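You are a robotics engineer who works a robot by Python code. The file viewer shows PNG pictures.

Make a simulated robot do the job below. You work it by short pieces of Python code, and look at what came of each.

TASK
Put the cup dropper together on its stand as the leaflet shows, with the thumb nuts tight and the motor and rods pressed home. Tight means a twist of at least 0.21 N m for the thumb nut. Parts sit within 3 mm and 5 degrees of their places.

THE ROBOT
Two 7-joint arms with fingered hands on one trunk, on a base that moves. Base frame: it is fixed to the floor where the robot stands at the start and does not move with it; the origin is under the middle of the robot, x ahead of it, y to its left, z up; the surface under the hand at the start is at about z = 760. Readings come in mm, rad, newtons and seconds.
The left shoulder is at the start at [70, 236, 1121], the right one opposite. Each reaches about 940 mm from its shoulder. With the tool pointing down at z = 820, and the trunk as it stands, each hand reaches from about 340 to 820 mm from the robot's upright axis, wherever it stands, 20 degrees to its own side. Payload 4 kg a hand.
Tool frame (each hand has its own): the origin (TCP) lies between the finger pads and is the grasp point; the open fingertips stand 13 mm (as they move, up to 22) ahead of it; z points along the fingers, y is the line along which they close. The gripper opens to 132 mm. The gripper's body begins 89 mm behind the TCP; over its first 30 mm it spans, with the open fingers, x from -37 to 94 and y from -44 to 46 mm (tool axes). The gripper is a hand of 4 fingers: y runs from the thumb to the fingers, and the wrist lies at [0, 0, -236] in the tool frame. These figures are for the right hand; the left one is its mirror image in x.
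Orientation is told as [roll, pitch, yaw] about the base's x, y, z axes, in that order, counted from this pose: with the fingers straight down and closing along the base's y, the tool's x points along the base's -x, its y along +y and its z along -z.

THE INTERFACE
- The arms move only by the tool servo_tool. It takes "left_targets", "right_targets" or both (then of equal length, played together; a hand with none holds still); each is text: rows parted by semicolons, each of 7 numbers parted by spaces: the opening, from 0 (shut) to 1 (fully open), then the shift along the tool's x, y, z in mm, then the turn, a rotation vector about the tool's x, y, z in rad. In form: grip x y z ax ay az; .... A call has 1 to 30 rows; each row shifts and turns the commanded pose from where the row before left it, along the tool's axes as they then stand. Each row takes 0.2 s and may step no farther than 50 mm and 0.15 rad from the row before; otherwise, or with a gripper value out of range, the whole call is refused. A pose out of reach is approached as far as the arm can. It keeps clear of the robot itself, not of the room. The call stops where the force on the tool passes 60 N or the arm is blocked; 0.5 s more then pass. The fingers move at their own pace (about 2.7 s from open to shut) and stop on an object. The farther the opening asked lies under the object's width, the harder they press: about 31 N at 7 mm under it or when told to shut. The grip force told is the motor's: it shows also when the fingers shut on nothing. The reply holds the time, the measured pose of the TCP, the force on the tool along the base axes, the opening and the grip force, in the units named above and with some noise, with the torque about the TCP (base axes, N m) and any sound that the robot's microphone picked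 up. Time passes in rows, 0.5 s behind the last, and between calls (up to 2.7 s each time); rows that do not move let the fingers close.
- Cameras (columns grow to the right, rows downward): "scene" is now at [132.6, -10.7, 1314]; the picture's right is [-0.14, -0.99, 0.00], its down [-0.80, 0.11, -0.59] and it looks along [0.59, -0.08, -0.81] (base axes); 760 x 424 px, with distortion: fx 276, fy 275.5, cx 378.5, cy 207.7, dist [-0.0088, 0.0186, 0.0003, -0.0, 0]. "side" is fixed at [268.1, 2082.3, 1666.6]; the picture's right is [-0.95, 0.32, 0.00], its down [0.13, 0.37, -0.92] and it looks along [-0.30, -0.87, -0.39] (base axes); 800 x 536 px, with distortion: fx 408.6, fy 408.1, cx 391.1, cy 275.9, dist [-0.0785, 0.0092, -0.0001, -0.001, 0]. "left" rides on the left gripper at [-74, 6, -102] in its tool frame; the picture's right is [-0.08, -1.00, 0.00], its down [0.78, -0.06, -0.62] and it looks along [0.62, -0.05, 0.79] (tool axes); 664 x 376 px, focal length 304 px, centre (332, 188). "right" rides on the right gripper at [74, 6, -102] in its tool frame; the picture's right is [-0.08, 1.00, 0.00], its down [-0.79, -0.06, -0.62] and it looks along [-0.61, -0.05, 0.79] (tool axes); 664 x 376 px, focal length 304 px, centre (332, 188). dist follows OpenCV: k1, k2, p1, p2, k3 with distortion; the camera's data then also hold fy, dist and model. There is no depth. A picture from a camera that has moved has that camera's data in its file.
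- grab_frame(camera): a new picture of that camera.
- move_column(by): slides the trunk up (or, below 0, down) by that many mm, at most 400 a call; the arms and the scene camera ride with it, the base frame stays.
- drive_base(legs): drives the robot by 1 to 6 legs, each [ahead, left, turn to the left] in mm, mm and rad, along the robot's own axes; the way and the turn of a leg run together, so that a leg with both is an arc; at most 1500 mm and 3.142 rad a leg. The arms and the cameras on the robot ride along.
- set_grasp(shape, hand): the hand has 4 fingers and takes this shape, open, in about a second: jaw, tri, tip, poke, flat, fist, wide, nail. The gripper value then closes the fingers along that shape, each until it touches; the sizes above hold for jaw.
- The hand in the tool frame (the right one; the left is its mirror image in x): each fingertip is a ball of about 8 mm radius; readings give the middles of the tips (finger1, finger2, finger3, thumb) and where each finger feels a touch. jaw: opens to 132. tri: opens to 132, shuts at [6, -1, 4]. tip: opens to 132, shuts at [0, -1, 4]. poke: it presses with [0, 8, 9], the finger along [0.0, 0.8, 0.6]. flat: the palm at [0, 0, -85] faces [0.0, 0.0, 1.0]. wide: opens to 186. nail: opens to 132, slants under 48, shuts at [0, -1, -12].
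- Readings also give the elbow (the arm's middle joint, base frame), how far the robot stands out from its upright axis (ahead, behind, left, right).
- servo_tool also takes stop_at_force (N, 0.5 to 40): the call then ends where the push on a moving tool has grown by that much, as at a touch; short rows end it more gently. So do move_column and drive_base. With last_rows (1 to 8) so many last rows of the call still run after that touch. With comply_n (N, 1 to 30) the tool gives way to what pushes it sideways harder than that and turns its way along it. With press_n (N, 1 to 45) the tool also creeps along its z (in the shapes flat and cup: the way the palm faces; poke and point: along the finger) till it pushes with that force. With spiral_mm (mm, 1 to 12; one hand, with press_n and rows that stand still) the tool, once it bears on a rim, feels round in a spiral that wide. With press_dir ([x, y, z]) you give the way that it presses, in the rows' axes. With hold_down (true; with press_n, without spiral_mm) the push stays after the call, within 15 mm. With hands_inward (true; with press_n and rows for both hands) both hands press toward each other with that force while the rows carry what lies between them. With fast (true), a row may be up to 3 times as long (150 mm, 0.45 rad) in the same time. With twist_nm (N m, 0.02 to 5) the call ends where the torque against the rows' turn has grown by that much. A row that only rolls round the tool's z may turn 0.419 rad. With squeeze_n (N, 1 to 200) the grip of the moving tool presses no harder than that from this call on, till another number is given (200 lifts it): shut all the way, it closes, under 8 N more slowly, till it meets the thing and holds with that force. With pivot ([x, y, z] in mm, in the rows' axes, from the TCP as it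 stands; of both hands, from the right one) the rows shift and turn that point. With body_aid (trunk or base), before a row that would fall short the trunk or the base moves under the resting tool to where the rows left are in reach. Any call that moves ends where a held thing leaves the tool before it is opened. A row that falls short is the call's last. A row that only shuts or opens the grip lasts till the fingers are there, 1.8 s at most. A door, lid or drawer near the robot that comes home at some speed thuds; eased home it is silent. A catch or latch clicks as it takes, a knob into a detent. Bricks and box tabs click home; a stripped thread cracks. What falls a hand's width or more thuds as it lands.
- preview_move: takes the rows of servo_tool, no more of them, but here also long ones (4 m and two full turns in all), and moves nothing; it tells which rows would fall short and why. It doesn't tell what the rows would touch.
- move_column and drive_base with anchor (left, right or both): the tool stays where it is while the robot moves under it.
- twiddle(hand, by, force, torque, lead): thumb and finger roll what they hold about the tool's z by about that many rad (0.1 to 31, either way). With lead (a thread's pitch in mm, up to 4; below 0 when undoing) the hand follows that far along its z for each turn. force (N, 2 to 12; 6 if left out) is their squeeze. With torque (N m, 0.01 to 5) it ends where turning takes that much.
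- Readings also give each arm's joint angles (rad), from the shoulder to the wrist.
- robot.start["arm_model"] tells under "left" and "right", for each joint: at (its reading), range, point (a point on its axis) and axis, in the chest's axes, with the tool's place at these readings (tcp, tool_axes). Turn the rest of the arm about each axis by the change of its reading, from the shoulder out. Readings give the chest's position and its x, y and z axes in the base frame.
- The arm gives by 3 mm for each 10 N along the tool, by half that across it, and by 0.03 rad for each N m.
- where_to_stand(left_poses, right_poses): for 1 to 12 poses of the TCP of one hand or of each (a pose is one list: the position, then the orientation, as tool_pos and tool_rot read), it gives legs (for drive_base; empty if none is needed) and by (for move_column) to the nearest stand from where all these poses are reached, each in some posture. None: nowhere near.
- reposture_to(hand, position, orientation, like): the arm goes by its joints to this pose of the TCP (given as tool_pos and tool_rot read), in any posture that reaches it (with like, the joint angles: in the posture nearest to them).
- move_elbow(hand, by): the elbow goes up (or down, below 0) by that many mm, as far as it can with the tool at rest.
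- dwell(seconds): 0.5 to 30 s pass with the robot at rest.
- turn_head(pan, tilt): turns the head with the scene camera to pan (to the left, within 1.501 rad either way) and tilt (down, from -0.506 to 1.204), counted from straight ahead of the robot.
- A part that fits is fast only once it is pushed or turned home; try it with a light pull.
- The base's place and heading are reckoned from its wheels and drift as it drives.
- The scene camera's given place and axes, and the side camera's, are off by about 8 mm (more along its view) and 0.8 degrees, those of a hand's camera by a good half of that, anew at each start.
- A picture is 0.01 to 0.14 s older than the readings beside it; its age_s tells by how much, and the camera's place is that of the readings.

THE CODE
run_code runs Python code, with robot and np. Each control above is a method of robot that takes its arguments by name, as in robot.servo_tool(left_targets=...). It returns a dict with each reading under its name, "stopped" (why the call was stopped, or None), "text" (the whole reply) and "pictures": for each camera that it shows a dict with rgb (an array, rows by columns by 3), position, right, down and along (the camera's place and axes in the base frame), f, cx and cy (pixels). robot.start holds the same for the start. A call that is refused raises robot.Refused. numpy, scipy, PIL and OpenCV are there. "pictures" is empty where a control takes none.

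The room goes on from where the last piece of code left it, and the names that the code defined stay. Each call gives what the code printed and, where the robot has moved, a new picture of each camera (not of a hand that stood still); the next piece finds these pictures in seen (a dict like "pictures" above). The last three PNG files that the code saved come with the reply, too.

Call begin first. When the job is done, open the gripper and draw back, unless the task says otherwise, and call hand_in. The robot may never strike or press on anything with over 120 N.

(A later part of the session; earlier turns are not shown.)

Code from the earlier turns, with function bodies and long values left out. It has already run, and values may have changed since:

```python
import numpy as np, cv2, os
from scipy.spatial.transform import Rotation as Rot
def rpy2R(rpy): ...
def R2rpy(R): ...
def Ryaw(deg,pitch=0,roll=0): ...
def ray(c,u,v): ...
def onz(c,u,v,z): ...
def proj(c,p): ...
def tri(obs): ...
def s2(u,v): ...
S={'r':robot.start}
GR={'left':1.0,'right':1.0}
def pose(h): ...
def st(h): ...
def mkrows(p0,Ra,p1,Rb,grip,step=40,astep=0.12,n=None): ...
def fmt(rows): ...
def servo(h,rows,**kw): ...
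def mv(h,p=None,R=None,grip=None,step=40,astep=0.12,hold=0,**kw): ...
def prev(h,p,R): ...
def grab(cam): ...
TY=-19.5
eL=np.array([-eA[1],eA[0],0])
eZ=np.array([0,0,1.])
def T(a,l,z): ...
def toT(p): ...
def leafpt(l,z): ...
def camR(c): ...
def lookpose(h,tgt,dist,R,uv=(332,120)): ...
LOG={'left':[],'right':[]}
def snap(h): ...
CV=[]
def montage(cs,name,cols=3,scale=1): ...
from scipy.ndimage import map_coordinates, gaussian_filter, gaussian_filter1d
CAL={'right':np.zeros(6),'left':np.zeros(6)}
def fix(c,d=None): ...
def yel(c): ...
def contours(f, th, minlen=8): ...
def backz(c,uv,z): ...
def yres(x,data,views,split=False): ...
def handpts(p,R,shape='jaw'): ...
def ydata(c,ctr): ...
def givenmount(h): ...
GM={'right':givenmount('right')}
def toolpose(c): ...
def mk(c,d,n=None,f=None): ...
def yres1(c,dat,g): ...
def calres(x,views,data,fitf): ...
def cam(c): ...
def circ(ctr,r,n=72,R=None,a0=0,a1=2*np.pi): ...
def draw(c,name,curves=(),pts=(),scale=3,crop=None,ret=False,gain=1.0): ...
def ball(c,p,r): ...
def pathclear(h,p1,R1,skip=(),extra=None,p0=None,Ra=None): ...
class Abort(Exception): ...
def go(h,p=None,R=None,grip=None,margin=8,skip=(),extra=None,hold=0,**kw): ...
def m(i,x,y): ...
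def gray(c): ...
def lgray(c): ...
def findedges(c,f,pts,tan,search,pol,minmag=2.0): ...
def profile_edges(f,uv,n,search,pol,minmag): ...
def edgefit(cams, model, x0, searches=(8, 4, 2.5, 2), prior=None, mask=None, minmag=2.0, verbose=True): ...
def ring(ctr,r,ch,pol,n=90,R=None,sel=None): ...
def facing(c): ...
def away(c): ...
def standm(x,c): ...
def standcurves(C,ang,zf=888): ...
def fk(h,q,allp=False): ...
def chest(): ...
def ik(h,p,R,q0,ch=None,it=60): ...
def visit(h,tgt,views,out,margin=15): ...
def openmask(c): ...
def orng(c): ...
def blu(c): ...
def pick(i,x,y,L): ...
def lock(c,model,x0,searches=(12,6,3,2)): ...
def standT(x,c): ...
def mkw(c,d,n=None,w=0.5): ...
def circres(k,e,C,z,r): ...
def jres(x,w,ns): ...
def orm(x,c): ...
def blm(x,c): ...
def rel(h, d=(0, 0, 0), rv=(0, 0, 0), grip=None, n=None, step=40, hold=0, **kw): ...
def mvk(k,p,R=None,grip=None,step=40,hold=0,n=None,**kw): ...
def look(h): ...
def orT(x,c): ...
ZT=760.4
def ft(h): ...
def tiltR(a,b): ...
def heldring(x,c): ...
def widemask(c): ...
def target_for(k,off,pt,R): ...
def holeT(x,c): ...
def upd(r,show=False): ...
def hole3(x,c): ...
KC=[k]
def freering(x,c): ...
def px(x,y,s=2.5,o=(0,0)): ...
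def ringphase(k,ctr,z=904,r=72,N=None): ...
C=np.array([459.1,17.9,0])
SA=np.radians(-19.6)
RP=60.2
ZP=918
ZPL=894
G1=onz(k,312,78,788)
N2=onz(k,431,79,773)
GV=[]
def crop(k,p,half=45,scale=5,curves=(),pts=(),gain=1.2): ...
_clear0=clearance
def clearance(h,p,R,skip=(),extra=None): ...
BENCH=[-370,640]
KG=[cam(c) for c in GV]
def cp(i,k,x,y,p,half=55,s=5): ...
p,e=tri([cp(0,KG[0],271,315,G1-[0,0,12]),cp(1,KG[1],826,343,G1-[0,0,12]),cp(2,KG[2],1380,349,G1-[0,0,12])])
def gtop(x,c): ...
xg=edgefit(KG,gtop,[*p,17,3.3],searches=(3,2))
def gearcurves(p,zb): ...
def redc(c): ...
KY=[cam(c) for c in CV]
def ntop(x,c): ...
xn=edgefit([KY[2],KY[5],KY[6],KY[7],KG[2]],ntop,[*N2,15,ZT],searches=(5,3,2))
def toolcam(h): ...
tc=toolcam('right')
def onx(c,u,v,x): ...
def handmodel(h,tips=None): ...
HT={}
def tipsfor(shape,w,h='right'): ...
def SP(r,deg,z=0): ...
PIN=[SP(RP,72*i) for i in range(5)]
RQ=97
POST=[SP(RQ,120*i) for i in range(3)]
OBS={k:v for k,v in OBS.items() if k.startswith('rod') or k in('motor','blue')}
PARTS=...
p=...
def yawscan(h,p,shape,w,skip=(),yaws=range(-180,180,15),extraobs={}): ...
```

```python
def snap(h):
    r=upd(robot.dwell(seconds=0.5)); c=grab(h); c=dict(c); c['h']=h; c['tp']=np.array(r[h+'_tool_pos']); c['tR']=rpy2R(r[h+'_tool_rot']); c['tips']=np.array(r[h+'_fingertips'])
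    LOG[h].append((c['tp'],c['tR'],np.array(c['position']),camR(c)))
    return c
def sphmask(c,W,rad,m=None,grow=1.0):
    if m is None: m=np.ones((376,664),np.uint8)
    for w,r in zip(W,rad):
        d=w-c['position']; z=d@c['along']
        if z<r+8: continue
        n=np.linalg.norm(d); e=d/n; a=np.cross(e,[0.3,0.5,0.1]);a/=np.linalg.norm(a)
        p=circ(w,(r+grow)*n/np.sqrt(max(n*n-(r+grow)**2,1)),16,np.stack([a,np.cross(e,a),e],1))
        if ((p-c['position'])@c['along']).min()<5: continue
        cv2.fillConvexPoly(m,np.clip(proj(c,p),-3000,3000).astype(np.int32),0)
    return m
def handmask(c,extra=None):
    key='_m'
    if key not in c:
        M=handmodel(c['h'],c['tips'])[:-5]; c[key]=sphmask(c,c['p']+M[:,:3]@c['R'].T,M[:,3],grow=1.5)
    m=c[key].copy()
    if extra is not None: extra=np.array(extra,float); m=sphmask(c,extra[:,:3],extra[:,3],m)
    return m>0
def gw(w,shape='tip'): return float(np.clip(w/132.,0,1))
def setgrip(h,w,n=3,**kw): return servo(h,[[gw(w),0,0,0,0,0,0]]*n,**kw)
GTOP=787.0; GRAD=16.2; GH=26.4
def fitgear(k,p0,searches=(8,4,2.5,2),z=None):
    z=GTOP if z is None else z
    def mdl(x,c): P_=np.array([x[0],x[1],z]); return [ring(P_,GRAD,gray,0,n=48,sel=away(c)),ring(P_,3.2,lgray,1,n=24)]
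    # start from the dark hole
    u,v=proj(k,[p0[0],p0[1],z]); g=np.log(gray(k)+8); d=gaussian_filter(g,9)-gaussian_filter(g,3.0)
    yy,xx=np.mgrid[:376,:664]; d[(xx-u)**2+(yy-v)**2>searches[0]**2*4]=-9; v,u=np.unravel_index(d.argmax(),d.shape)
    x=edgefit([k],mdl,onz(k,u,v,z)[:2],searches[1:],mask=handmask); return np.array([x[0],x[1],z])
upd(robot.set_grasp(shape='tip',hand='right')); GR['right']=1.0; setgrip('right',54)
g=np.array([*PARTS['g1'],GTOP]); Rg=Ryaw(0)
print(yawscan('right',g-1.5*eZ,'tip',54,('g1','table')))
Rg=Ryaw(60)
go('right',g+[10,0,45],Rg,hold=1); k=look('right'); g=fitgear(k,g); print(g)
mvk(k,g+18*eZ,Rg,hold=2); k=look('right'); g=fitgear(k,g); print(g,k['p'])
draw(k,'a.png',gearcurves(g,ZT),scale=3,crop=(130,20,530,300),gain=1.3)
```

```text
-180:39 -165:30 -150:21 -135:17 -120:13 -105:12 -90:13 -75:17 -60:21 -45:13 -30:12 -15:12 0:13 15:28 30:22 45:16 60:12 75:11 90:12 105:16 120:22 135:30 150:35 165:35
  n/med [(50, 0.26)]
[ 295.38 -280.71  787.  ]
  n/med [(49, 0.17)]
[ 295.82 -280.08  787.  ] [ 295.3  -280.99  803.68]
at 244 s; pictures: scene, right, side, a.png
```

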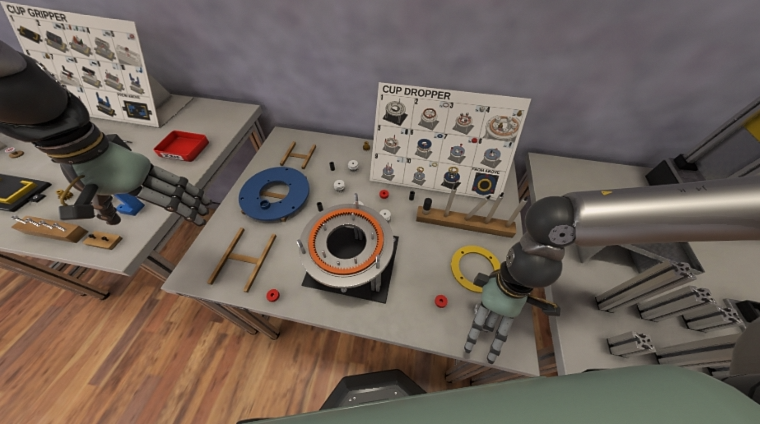

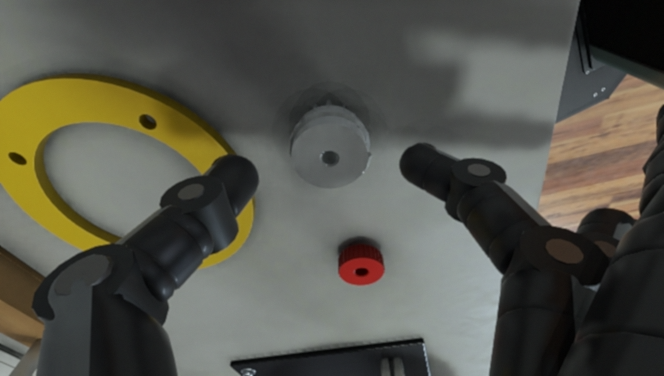

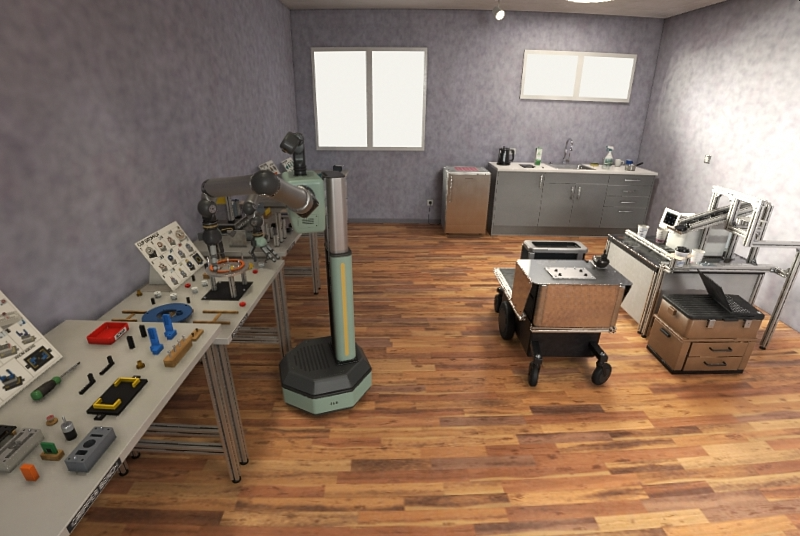

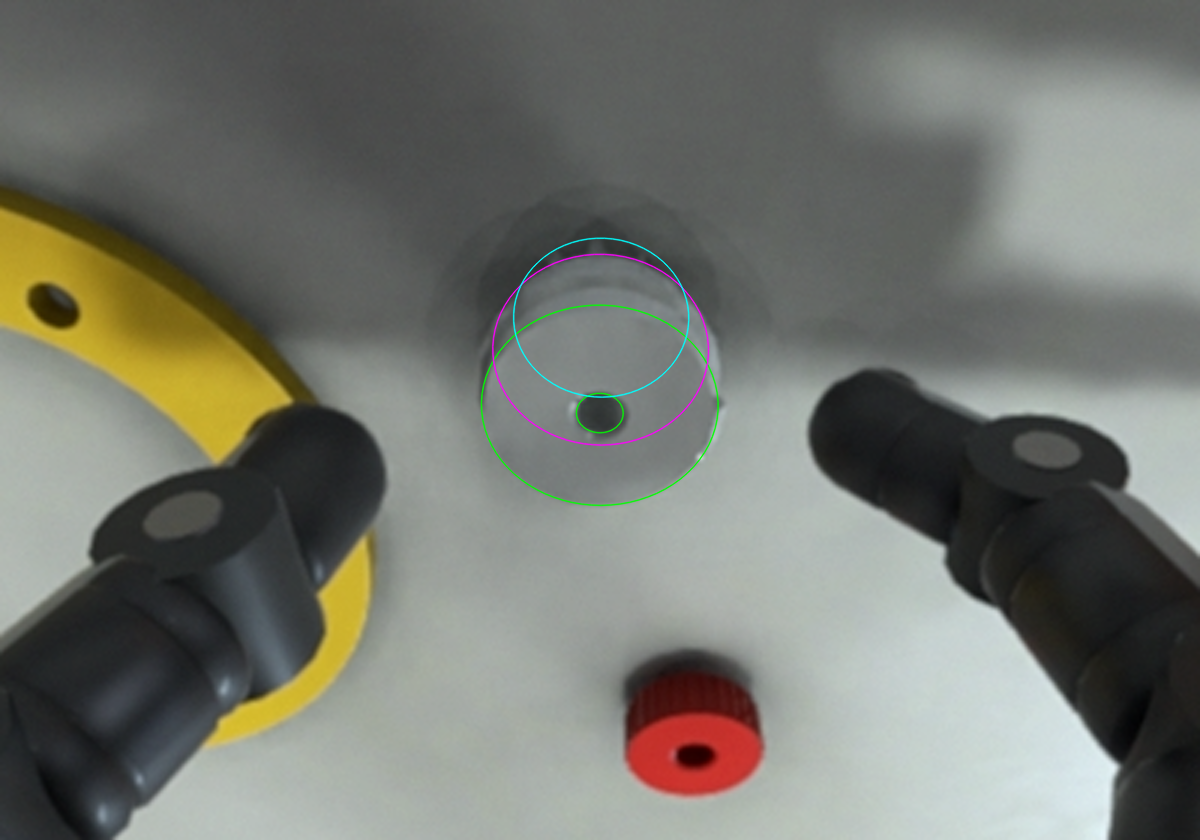

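```python
mvk(k,g-1.5*eZ,Rg,n=2,hold=2); k=look('right'); g=fitgear(k,g); o0=k['R'].T@(g-k['p']); print('before',o0)
if abs(o0[0])>0.6 or abs(o0[1])>1:
    mvk(k,g-1.5*eZ,Rg,n=1,hold=2); k=look('right'); g=fitgear(k,g); o0=k['R'].T@(g-k['p']); print('before',o0)
setgrip('right',20,4,squeeze_n=8); st('right'); ft('right')
k1=look('right'); g=fitgear(k1,g); o1=k1['R'].T@(g-k1['p']); print('closed',o1)
rel('right',(0,0,30),n=4,hold=1); st('right'); ft('right'); k2=look('right')
def heldgear(x,c):
    Rr=c['R']@tiltR(x[3],x[4]); P_=c['p']+c['R']@x[:3]
    return [ring(P_,GRAD,gray,0,n=48,R=Rr,sel=away(c)),ring(P_,3.2,lgray,1,n=24,R=Rr)]
xh=edgefit([k2],heldgear,[*o1,0,0],(4,2.5,2),mask=handmask,prior=lambda x:[x[3]/0.03,x[4]/0.03,(x[2]-o1[2])/0.7]); print(xh[:3],np.degrees(xh[3:]))
def heldcurves(k,xh):
    Rr=k['R']@tiltR(xh[3],xh[4]); P_=k['p']+k['R']@xh[:3]; z=Rr[:,2]
    return [(circ(P_,GRAD,R=Rr),0),(circ(P_,3.2,R=Rr),0),(circ(P_+z*(GH-10.5),GRAD,R=Rr),1),(circ(P_+z*GH,14,R=Rr),2)]
montage([crop(k1,k1['p'],75,5,heldcurves(k1,[*o1,0,0]),gain=1.4),crop(k2,k2['p'],75,5,heldcurves(k2,xh),gain=1.4)],'a.png',2)
```

```text
n/med [(51, 0.28)]
before [ 0.83  0.86 -0.93]
  n/med [(50, 0.37)]
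before [ 1.2  -0.18 -2.46]
right t 248.0 pos [294.5, -281.2, 784.6] rot [ 0.3  0.3 60. ] F [-0.2, 0.1, 0.4] M [-0.04, 0.0, -0.01] w 29.0 gf 8.8
  tips [[22.6, 82.3, 2.2], [0.8, 22.4, 5.0], [-22.6, 86.5, 1.2], [-0.5, -25.4, 3.9]] ['right_touch: [-, [-0.7, 16.3, 4.5], -, [0.7, -18.5, 3.6]]']
  n/med [(44, 0.21)]
closed [ 0.88 -0.39 -2.46]
right t 249.9 pos [295.9, -280.3, 815.2] rot [ 0.3  0.3 60. ] F [-0.2, 0.2, -1.3] M [0.0, -0.01, 0.02] w 29.3 gf 8.0
  tips [[22.7, 78.0, 4.0], [0.8, 22.4, 5.0], [-23.6, 82.0, 1.8], [-0.1, -25.0, 3.0]] ['right_touch: [-, [-1.7, 17.1, 5.1], -, [1.1, -17.2, 3.1]]']
  n/med [(44, 0.09)]
[-0.59 -0.16 -0.75] [ 1.9  -0.75]
at 250 s; pictures: scene, right, side, a.png
```

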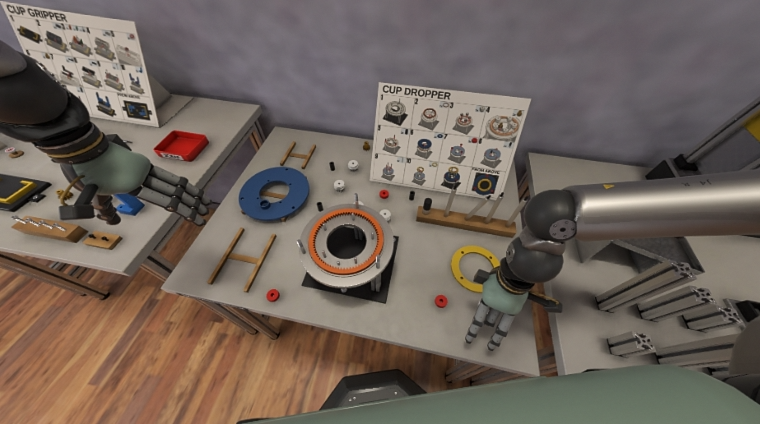

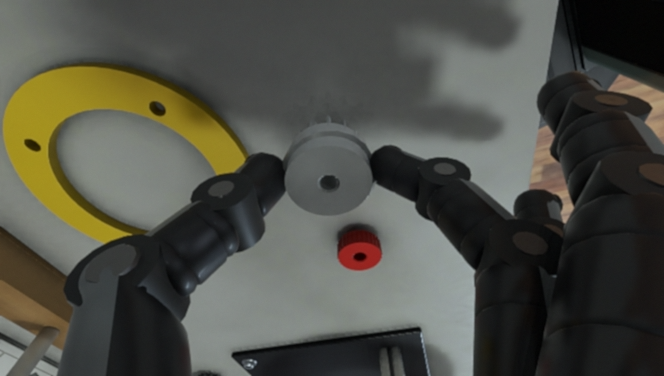

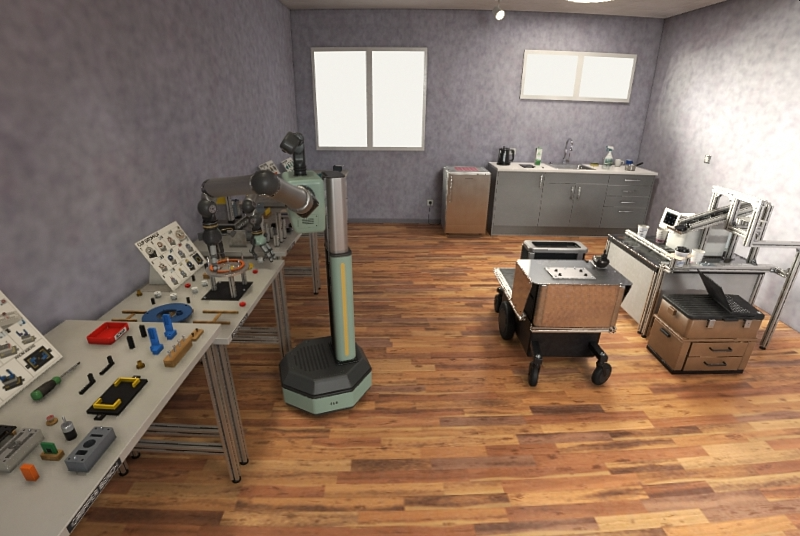

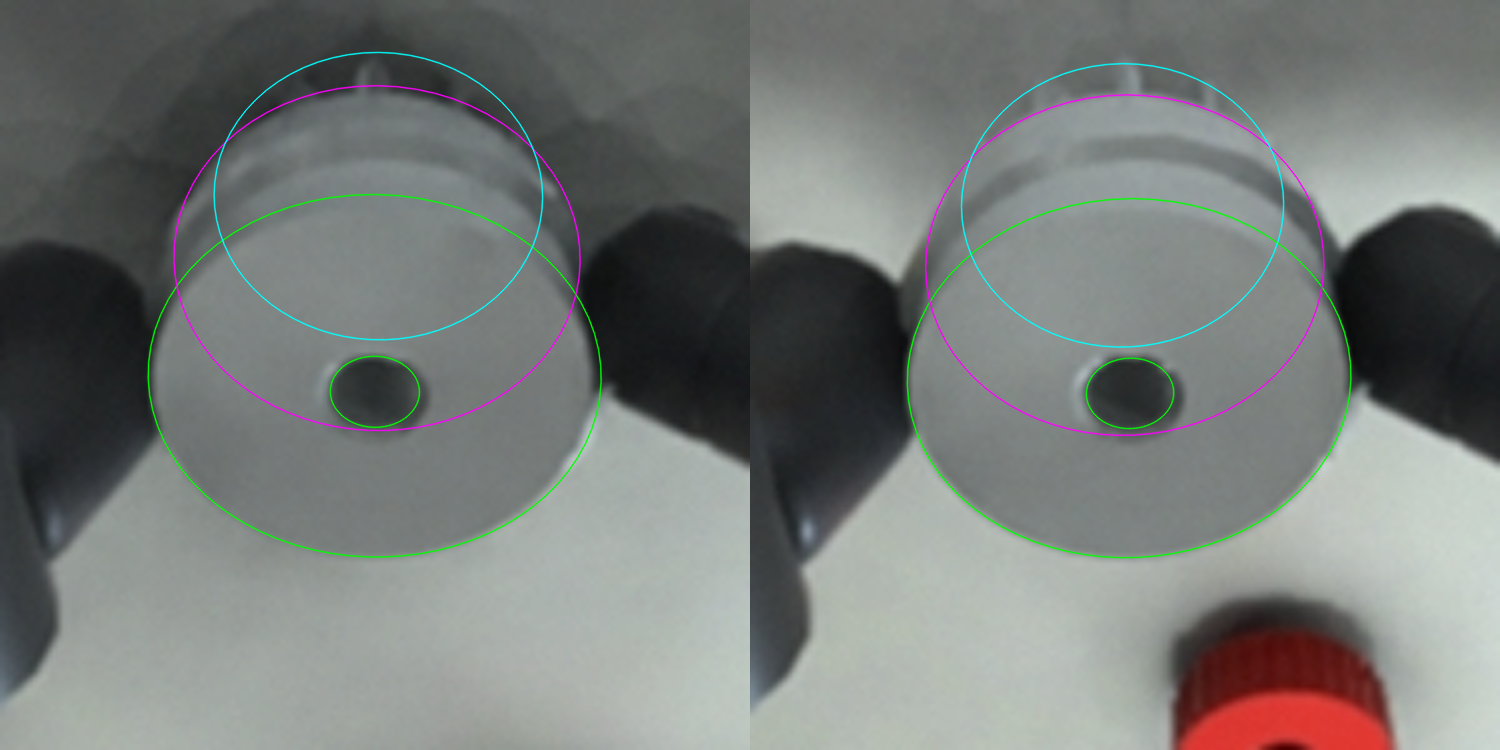

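```python
GRAD=16.0
def heldgear(x,c):
    Rr=c['R']@tiltR(x[3],x[4]); P_=c['p']+c['R']@x[:3]
    return [ring(P_,GRAD,gray,0,n=48,R=Rr,sel=away(c)),ring(P_,3.4,lgray,1,n=24,R=Rr)]
def fitheld(k,o1,x0=None):
    x0=[*o1,0,0] if x0 is None else x0
    return edgefit([k],heldgear,x0,(4,2.5,2),mask=handmask,prior=lambda x:[x[3]/0.01,x[4]/0.015,(x[2]-o1[2])/0.4],verbose=False)
def gearphase(k,xh,plot=None,R_=14,hs=(2,3,4,5),H=None):
    H=GH if H is None else H
    Rr=k['R']@tiltR(xh[3],xh[4]); P_=k['p']+k['R']@np.array(xh[:3]); d=Rr.T@(k['position']-P_); a0=np.arctan2(d[1],d[0])
    a=a0+np.radians(np.arange(-45,45,0.5)); v=0
    for hh in hs:
        p=P_+np.stack([R_*np.cos(a),R_*np.sin(a),0*a+H-hh],1)@Rr.T; uv=proj(k,p); v=v+map_coordinates(gray(k),[uv[:,1],uv[:,0]],order=3)/len(hs)
    v=v-gaussian_filter1d(v,14); sc=[(sum(np.interp(a0+np.radians(o+j*30),a,v)*w for j,w in((-1,.6),(0,1),(1,.6))),o) for o in np.arange(-15,15,0.5)]
    b=max(sc); ang=a0+np.radians(b[1])   # angle of a tooth about the tool's z
    return ang,b[0]
def fitstand(k,extra=None,z=904.0):
    def mdl(x,c): return [ring(np.array([x[0],x[1],z+x[2]]),84.1,orng,-1,n=140,sel=away(c))]
    return edgefit([k],mdl,[C[0],C[1],0],(5,3,2),mask=lambda c:handmask(c,extra),prior=lambda x:[x[2]/0.5],minmag=4,verbose=True)
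def ringphase(k,ctr,z=904,r=72,extra=None):
    a=np.linspace(0,2*np.pi,2880,endpoint=False); p=np.stack([ctr[0]+r*np.cos(a),ctr[1]+r*np.sin(a),0*a+z],1); uv=proj(k,p)
    ok=(uv[:,0]>2)&(uv[:,0]<661)&(uv[:,1]>2)&(uv[:,1]<373); m=handmask(k,extra)
    ok&=m[np.clip(uv[:,1].astype(int),0,375),np.clip(uv[:,0].astype(int),0,663)]
    v=map_coordinates(np.log(k['rgb'][...,0].astype(float)+5)-np.log(k['rgb'][...,2].astype(float)+40)*0.7,[uv[:,1],uv[:,0]],order=1); v=v-gaussian_filter1d(v,30,mode='wrap'); v[~ok]=0
    F=(v*np.exp(-1j*72*a)).sum(); return -np.angle(F)/72,abs(F)/max(ok.sum(),1)   # angle of a ring tooth
xh=fitheld(k2,o1); print(xh[:3],np.degrees(xh[3:]),np.degrees(gearphase(k2,xh)[0]),np.degrees(gearphase(k1,[*o1,0,0])[0]))
del OBS['g1']
GEX=np.array([[0,0,12,20]])
go('right',[370,-250,900],Ryaw(30),extra=GEX); go('right',[420,-130,1000],Ryaw(0),extra=GEX); go('right',PIN[1]+1000*eZ,Ryaw(-35),extra=GEX)
go('right',PIN[1]+965*eZ,Ryaw(-35),extra=GEX,hold=1)
k=look('right'); ft('right'); xh=fitheld(k,o1,xh); print(xh[:3],np.degrees(xh[3:]),np.degrees(gearphase(k,xh)[0]))
def gext(k): return [[*(k['p']+k['R']@[0,0,5]),21],[*(k['p']+k['R']@[0,0,18]),17]]
xs_=fitstand(k,gext(k)); print(xs_); ph=ringphase(k,xs_,904+xs_[2],extra=gext(k)); print(np.degrees(ph[0]),ph[1],np.degrees(ringphase(KC[1],[459.02,17.97],903.58)[0]))
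def pincurves(off):
    return [(circ(p+off+ZP*eZ,2),3) for p in PIN]+[(circ(p+off+ZPL*eZ,3),4) for p in PIN]+[(circ(C+off+904*eZ,84.1),2)]
off=np.array([xs_[0]-C[0],xs_[1]-C[1],xs_[2]])
tp_=[C+off+904*eZ+71*np.array([np.cos(ph[0]+j*np.pi/36),np.sin(ph[0]+j*np.pi/36),0]) for j in range(0,72,3)]
draw(k,'a.png',heldcurves(k,xh)+pincurves(off),tp_,scale=2.8,gain=1.3)
```

```text
[ 0.52  0.23 -2.34] [3.19 0.07] 8.691608892906753 0.9640727819577145
  tips [[22.7, 78.0, 4.0], [0.8, 22.4, 5.0], [-22.8, 78.4, 3.4], [-0.1, -25.0, 3.0]] ['right_touch: [-, [-1.2, 17.3, 5.2], -, [0.9, -19.2, 3.7]]']
[ 0.3  -0.31 -2.43] [0.08 0.15] 3.2254829260066282
  n/med [(56, 0.13)]
[458.59  17.26  -0.09]
Traceback (most recent call last):
  File "code50", line 34, in <module>
    xs_=fitstand(k,gext(k)); print(xs_); ph=ringphase(k,xs_,904+xs_[2],extra=gext(k)); print(np.degrees(ph[0]),ph[1],np.degrees(ringphase(KC[1],[459.02,17.97],903.58)[0]))
                                                                                                                                ~~~~~~~~~^^^^^^^^^^^^^^^^^^^^^^^^^^^^^
  File "code50", line 23, in ringphase
    ok=(uv[:,0]>2)&(uv[:,0]<661)&(uv[:,1]>2)&(uv[:,1]<373); m=handmask(k,extra)
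                                                              ~~~~~~~~^^^^^^^^^
  File "code48", line 19, in handmask
    M=handmodel(c['h'],c['tips'])[:-5]; c[key]=sphmask(c,c['p']+M[:,:3]@c['R'].T,M[:,3],grow=1.5)
                       ~^^^^^^^^
KeyError: 'tips'
at 257 s; pictures: scene, right, side
```

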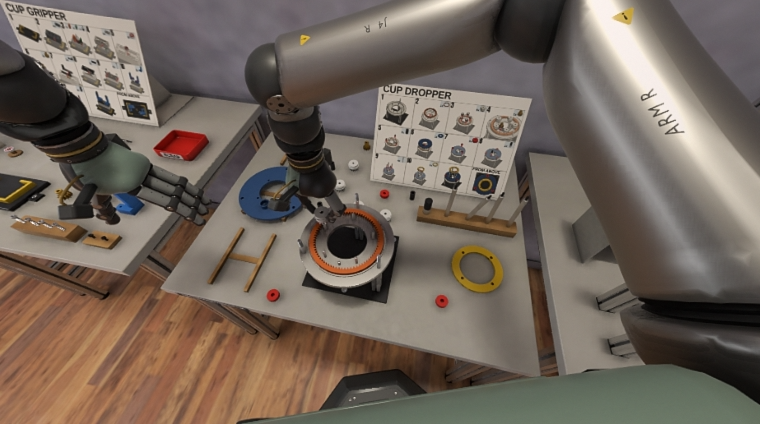

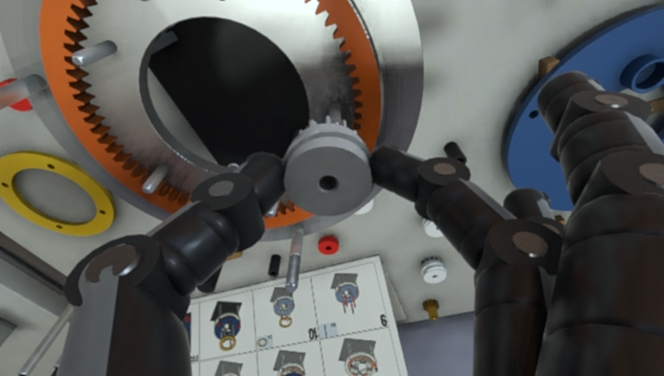

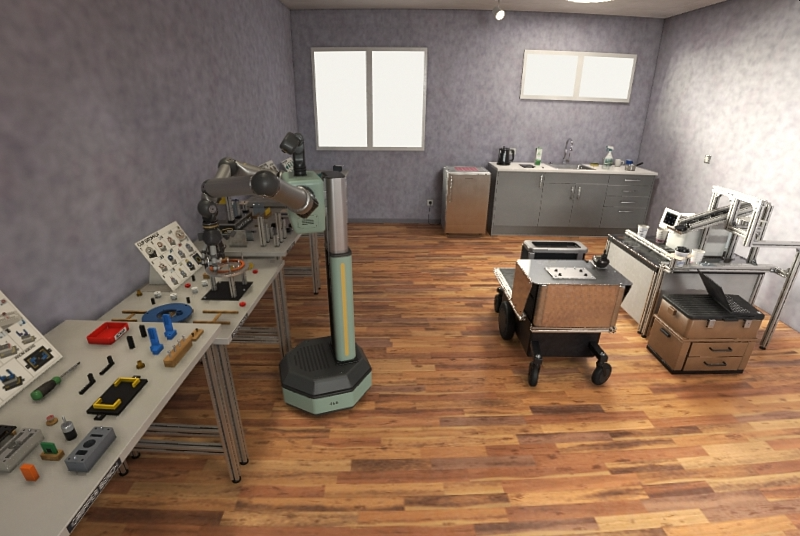

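```python
ph=ringphase(k,xs_,904+xs_[2],extra=gext(k)); print(np.degrees(ph[0]),ph[1])
KC[1]['tips']=np.array([[-22.6,101,-11],[0,101,-12],[23,101,-12],[0,-101,-15.]]); print(np.degrees(ringphase(KC[1],[459.02,17.97],903.58)[0]))
def pincurves(off):
    return [(circ(p+off+ZP*eZ,2),3) for p in PIN]+[(circ(p+off+ZPL*eZ,3),4) for p in PIN]+[(circ(C+off+904*eZ,84.1),2)]
off=np.array([xs_[0]-C[0],xs_[1]-C[1],xs_[2]])
tp_=[C+off+904*eZ+71*np.array([np.cos(ph[0]+j*np.pi/36),np.sin(ph[0]+j*np.pi/36),0]) for j in range(0,72,3)]
ga=gearphase(k,xh)[0]
def toothpts(k,xh,ga,H=None,R_=14):
    Rr=k['R']@tiltR(xh[3],xh[4]); P_=k['p']+k['R']@np.array(xh[:3]); return [P_+Rr@[R_*np.cos(ga+j*np.pi/6),R_*np.sin(ga+j*np.pi/6),GH if H is None else H] for j in range(-2,3)]
draw(k,'a.png',heldcurves(k,xh)+pincurves(off),tp_+toothpts(k,xh,ga),scale=4,gain=1.3,crop=(20,0,440,250))
```

```text
-1.399691702768136 0.14452111238828563
-1.8716638224687738
at 257 s; pictures: a.png
```

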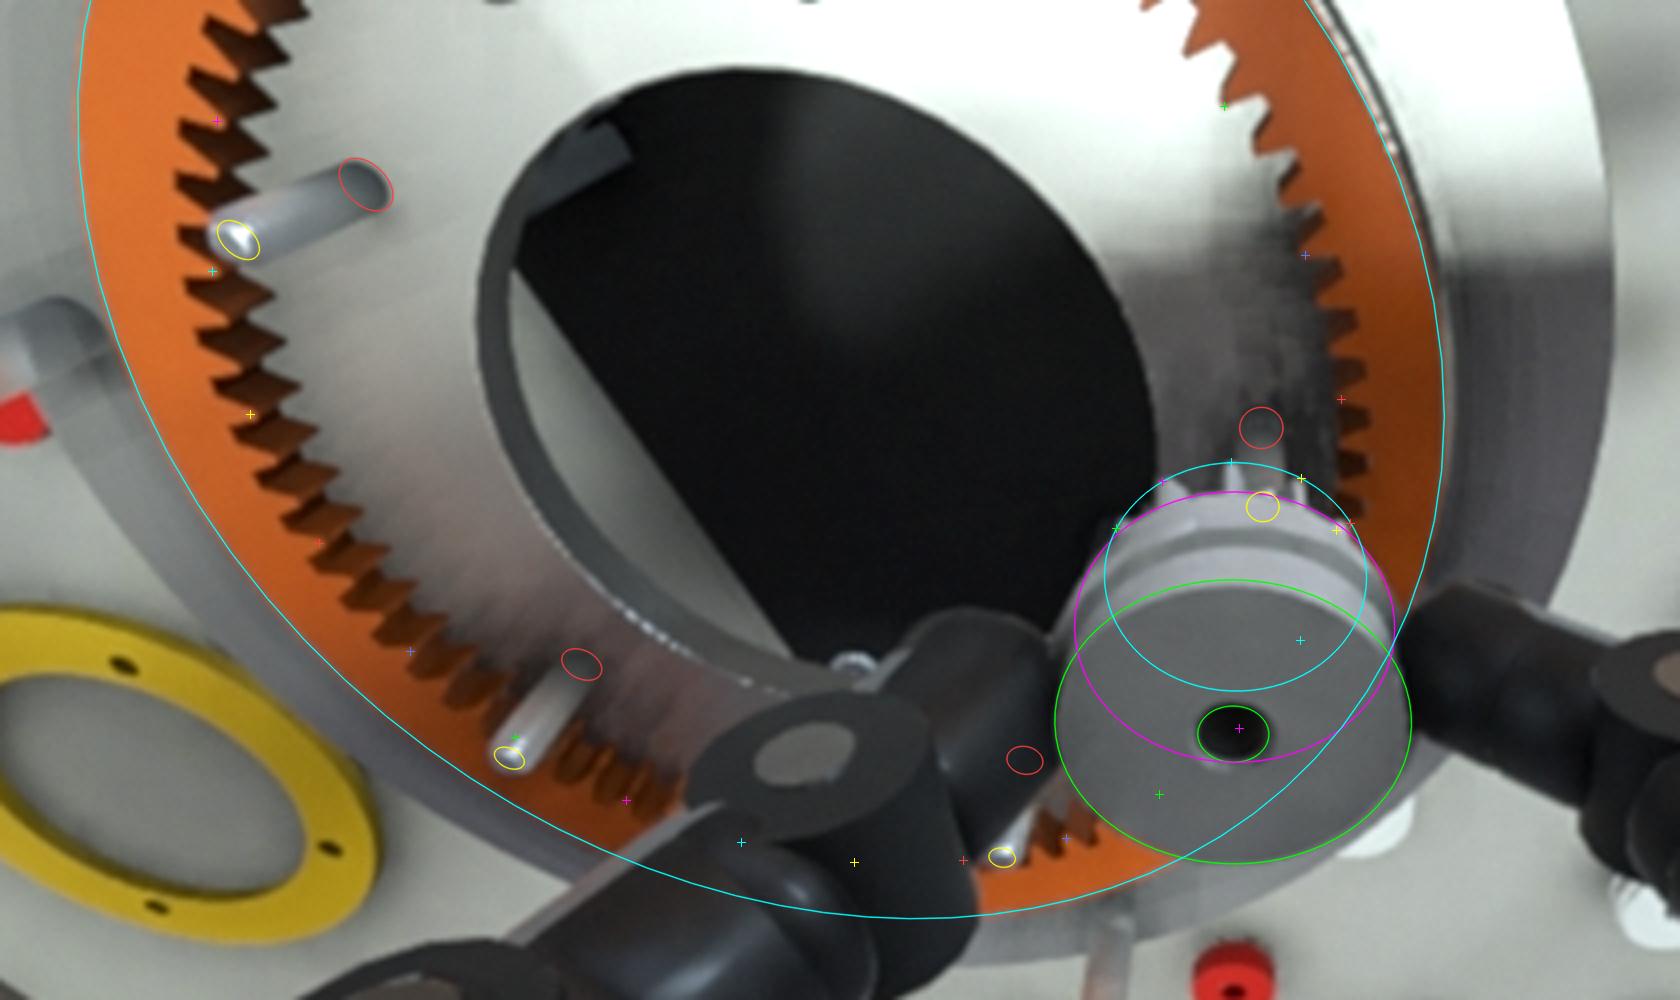

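```python
def wrap(a,p): return (a+p/2)%p-p/2
def yawof(R): return np.degrees(R2rpy(R)[2])
def meshyaw(k,ga,ringtooth,pin):
    d=k['R']@[np.cos(ga),np.sin(ga),0]; al=np.degrees(np.arctan2(d[1],d[0]))
    th=np.degrees(np.arctan2(pin[1]-C[1],pin[0]-C[0])); de=wrap(np.degrees(ringtooth)+2.5-th,5)
    return yawof(k['R'])+wrap(th+6*de-al,30)
def align(h,pin,yaw,o1,xh,zb,tol=0.35,maxit=4):
    for it in range(maxit):
        k=look(h); xh=fitheld(k,o1,[*xh[:3],0,0]); xs_=fitstand(k,gext(k)); off=np.array([xs_[0]-C[0],xs_[1]-C[1],xs_[2]])*0.8
        ob=xh[:3]+tiltR(xh[3],xh[4])@[0,0,GH]; b=k['p']+k['R']@ob; e=pin+off+zb*eZ-b; Rt=Ryaw(yaw)
        er=np.degrees(Rot.from_matrix(Rt@k['R'].T).as_rotvec()); print(' err',e,'rot',er,'held',xh[:3],np.degrees(xh[3:]),'off',off)
        if np.linalg.norm(e[:2])<tol and abs(e[2])<1.5 and abs(er[2])<1: break
        if it<maxit-1: mvk(k,pin+off+zb*eZ-Rt@ob,Rt,hold=2,step=10)
    return k,xh
RPH=np.radians(-1.6)
yaw=meshyaw(k,ga,RPH,PIN[1]); print(yaw)
k,xh=align('right',PIN[1],yaw,o1,xh,ZP+3)
r=rel('right',(0,0,-30),n=15,stop_at_force=3); st('right'); ft('right')
k=look('right'); xh=fitheld(k,o1,[*xh[:3],0,0]); print(xh[:3],np.degrees(xh[3:]),'bottom z',(k['p']+k['R']@(xh[:3]+[0,0,GH]))[2])
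draw(k,'a.png',heldcurves(k,xh),scale=4,gain=1.3,crop=(150,30,500,280))
```

```text
-43.374473899079675
  n/med [(56, 0.14)]
 err [  3.92   1.05 -20.03] rot [-0.24 -0.19 -8.25] held [ 0.28 -0.34 -2.41] [0.07 0.14] off [-0.37 -0.52 -0.13]
  n/med [(50, 0.1)]
 err [-1.64  0.42 -0.07] rot [ 0.56  0.27 -0.35] held [ 0.1  -0.33 -2.45] [ 0.13 -0.16] off [-0.05 -0.25 -0.28]
  n/med [(60, 0.1)]
 err [-0.38 -0.36  0.05] rot [-0.34 -0.23  0.23] held [ 0.21 -0.55 -2.36] [ 0.13 -0.27] off [ 0.23  0.04 -0.26]
  n/med [(58, 0.09)]
 err [-0.05  0.34 -0.22] rot [0.27 0.1  0.27] held [ 0.24 -0.48 -2.39] [ 0.17 -0.19] off [-0.34 -0.06  0.01]
STOPPED: stopped in row 15 (right hand): the force on the tool changed by as much as was asked; the commanded pose now 
right t 265.4 pos [495.9, 67.4, 920.2] rot [ -0.2  -0.2 -43.6] F [-1.1, -0.5, 0.9] M [-0.03, -0.01, 0.04] w 29.7 gf 8.0
  tips [[22.7, 78.0, 4.0], [-0.2, 20.4, 5.0], [-22.8, 78.4, 3.4], [-0.6, -25.1, 3.5]] ['right_touch: [-, [-1.4, 16.3, 4.6], -, [0.8, -17.6, 3.9]]']
[ 0.34 -0.99 -2.54] [ 0.16 -0.52] bottom z 896.3716713303425
at 266 s; pictures: scene, right, side, a.png
```

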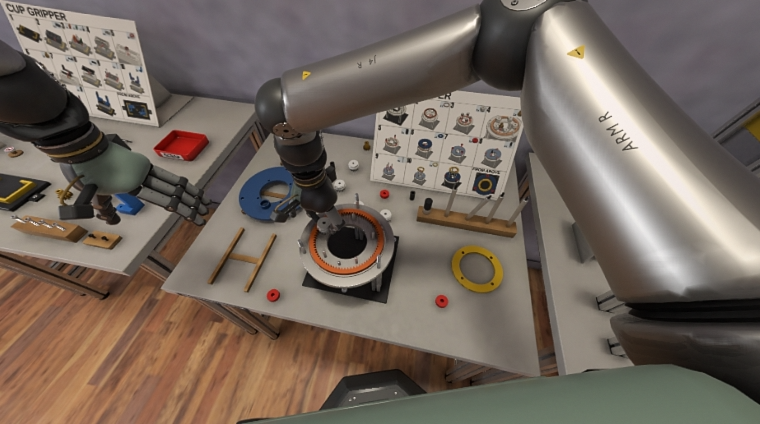

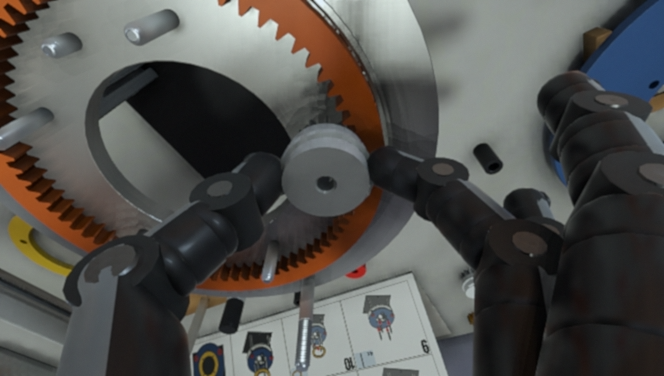

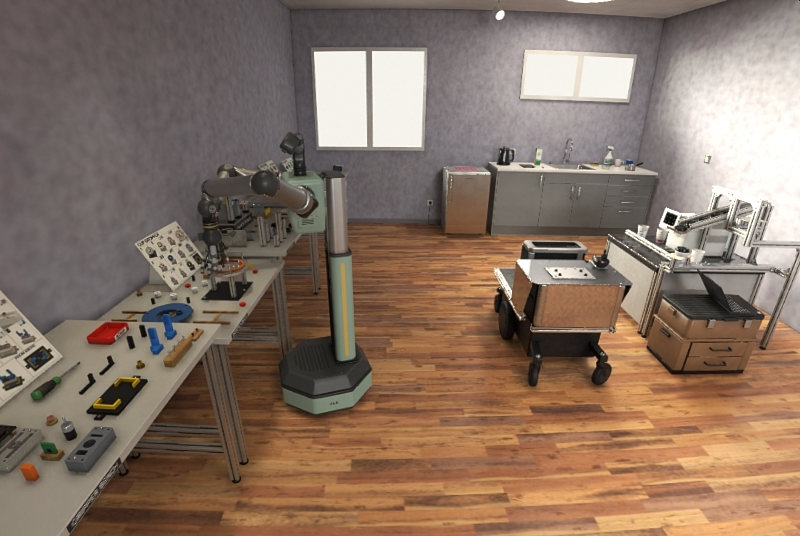

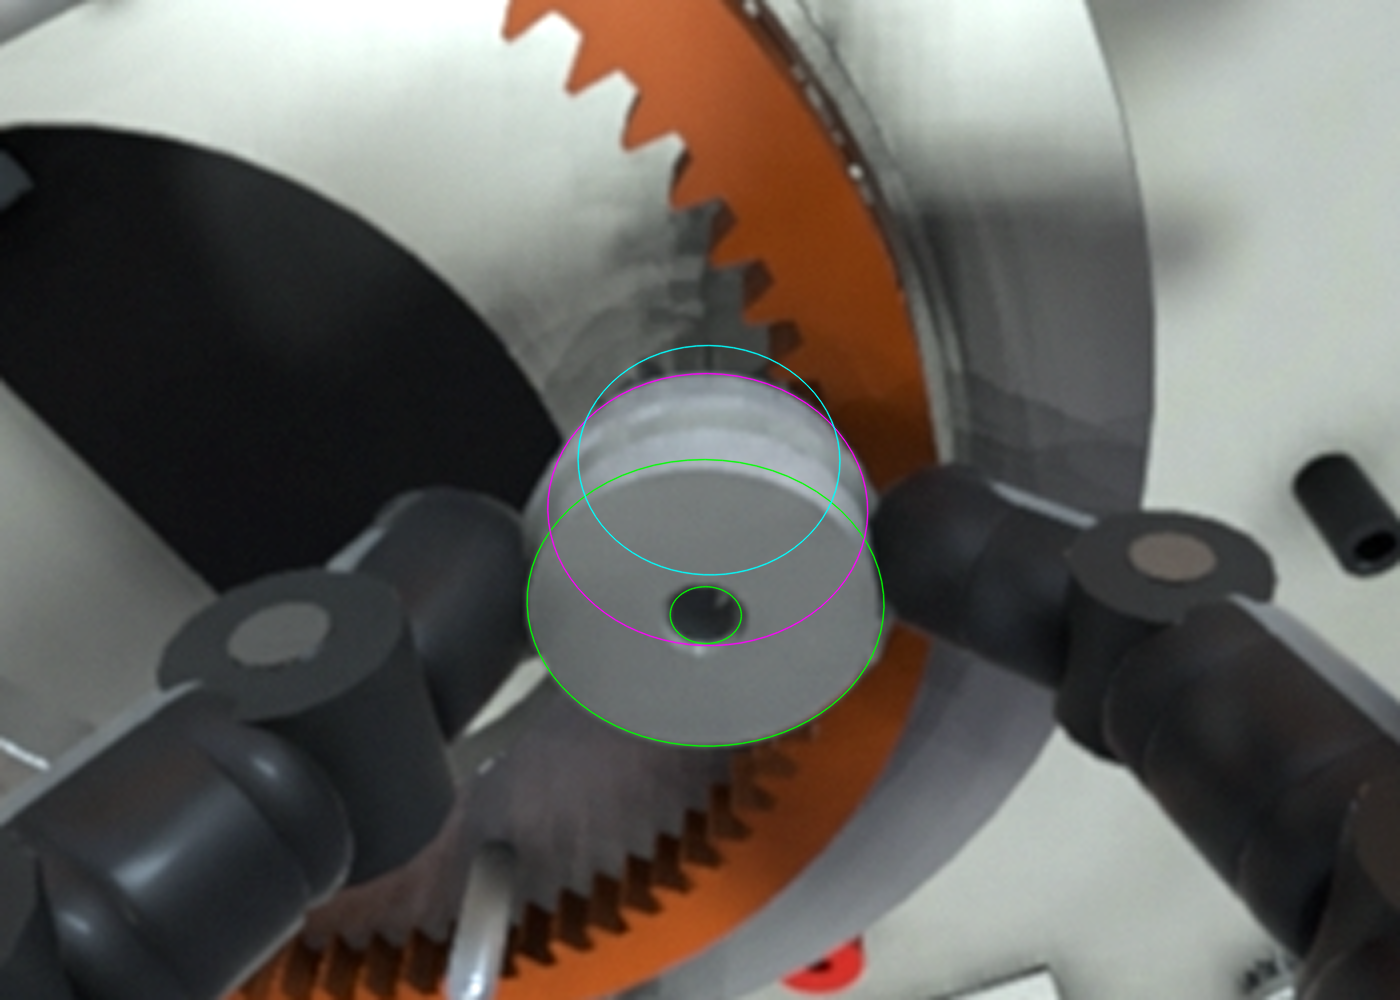

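```python
r=servo('right',[[GR['right'],0,0,0,0,0,0]]*5,press_n=3); st('right')
setgrip('right',46,3); st('right'); ft('right')
k=look('right'); xs_=fitstand(k,gext(k))
def fitgear3(k,p0):
    def mdl(x,c): return [ring(x[:3],GRAD,gray,0,n=48,sel=away(c)),ring(x[:3],3.4,lgray,1,n=24)]
    return edgefit([k],mdl,p0,(4,2.5,2),mask=handmask,prior=lambda x:[(x[0]-p0[0])/0.3,(x[1]-p0[1])/0.3])
off=np.array([xs_[0]-C[0],xs_[1]-C[1],xs_[2]])
print(fitgear3(k,PIN[1]+off+920.5*eZ)-off,PIN[1])
rel('right',(0,0,50),n=4,hold=1); k=look('right'); xs_=fitstand(k); off=np.array([xs_[0]-C[0],xs_[1]-C[1],xs_[2]])
gg=fitgear3(k,PIN[1]+off+920.5*eZ); print(gg-off)
print(np.degrees(ringphase(k,xs_,904+xs_[2],extra=[[*(gg-[0,0,8]),22]])[0]))
draw(k,'a.png',gearcurves(PIN[1]+off+920.4*eZ,894+off[2]),scale=4,gain=1.3,crop=(150,0,500,250))
```

```text
right t 267.1 pos [496.3, 67.4, 919.9] rot [ -0.2  -0.2 -43.6] F [-2.6, -0.8, 2.6] M [-0.04, 0.03, 0.0] w 29.7 gf 7.6
right t 269.8 pos [496.2, 67.6, 920.0] rot [ -0.2  -0.2 -43.6] F [-0.1, 0.2, 0.3] M [0.01, -0.02, 0.02] w 45.3 gf 0.2
  tips [[22.8, 102.2, -12.0], [0.4, 30.8, 5.2], [-22.5, 98.4, -9.1], [0.0, -32.9, 4.7]] []
  n/med [(50, 0.12)]
  n/med [(49, 0.22)]
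[495.26  66.53 922.76] [495.83  65.6    0.  ]
  n/med [(77, 0.12)]
  n/med [(52, 0.34)]
[493.51  68.91 927.74]
-1.4961723717810973
at 272 s; pictures: scene, right, side, a.png
```

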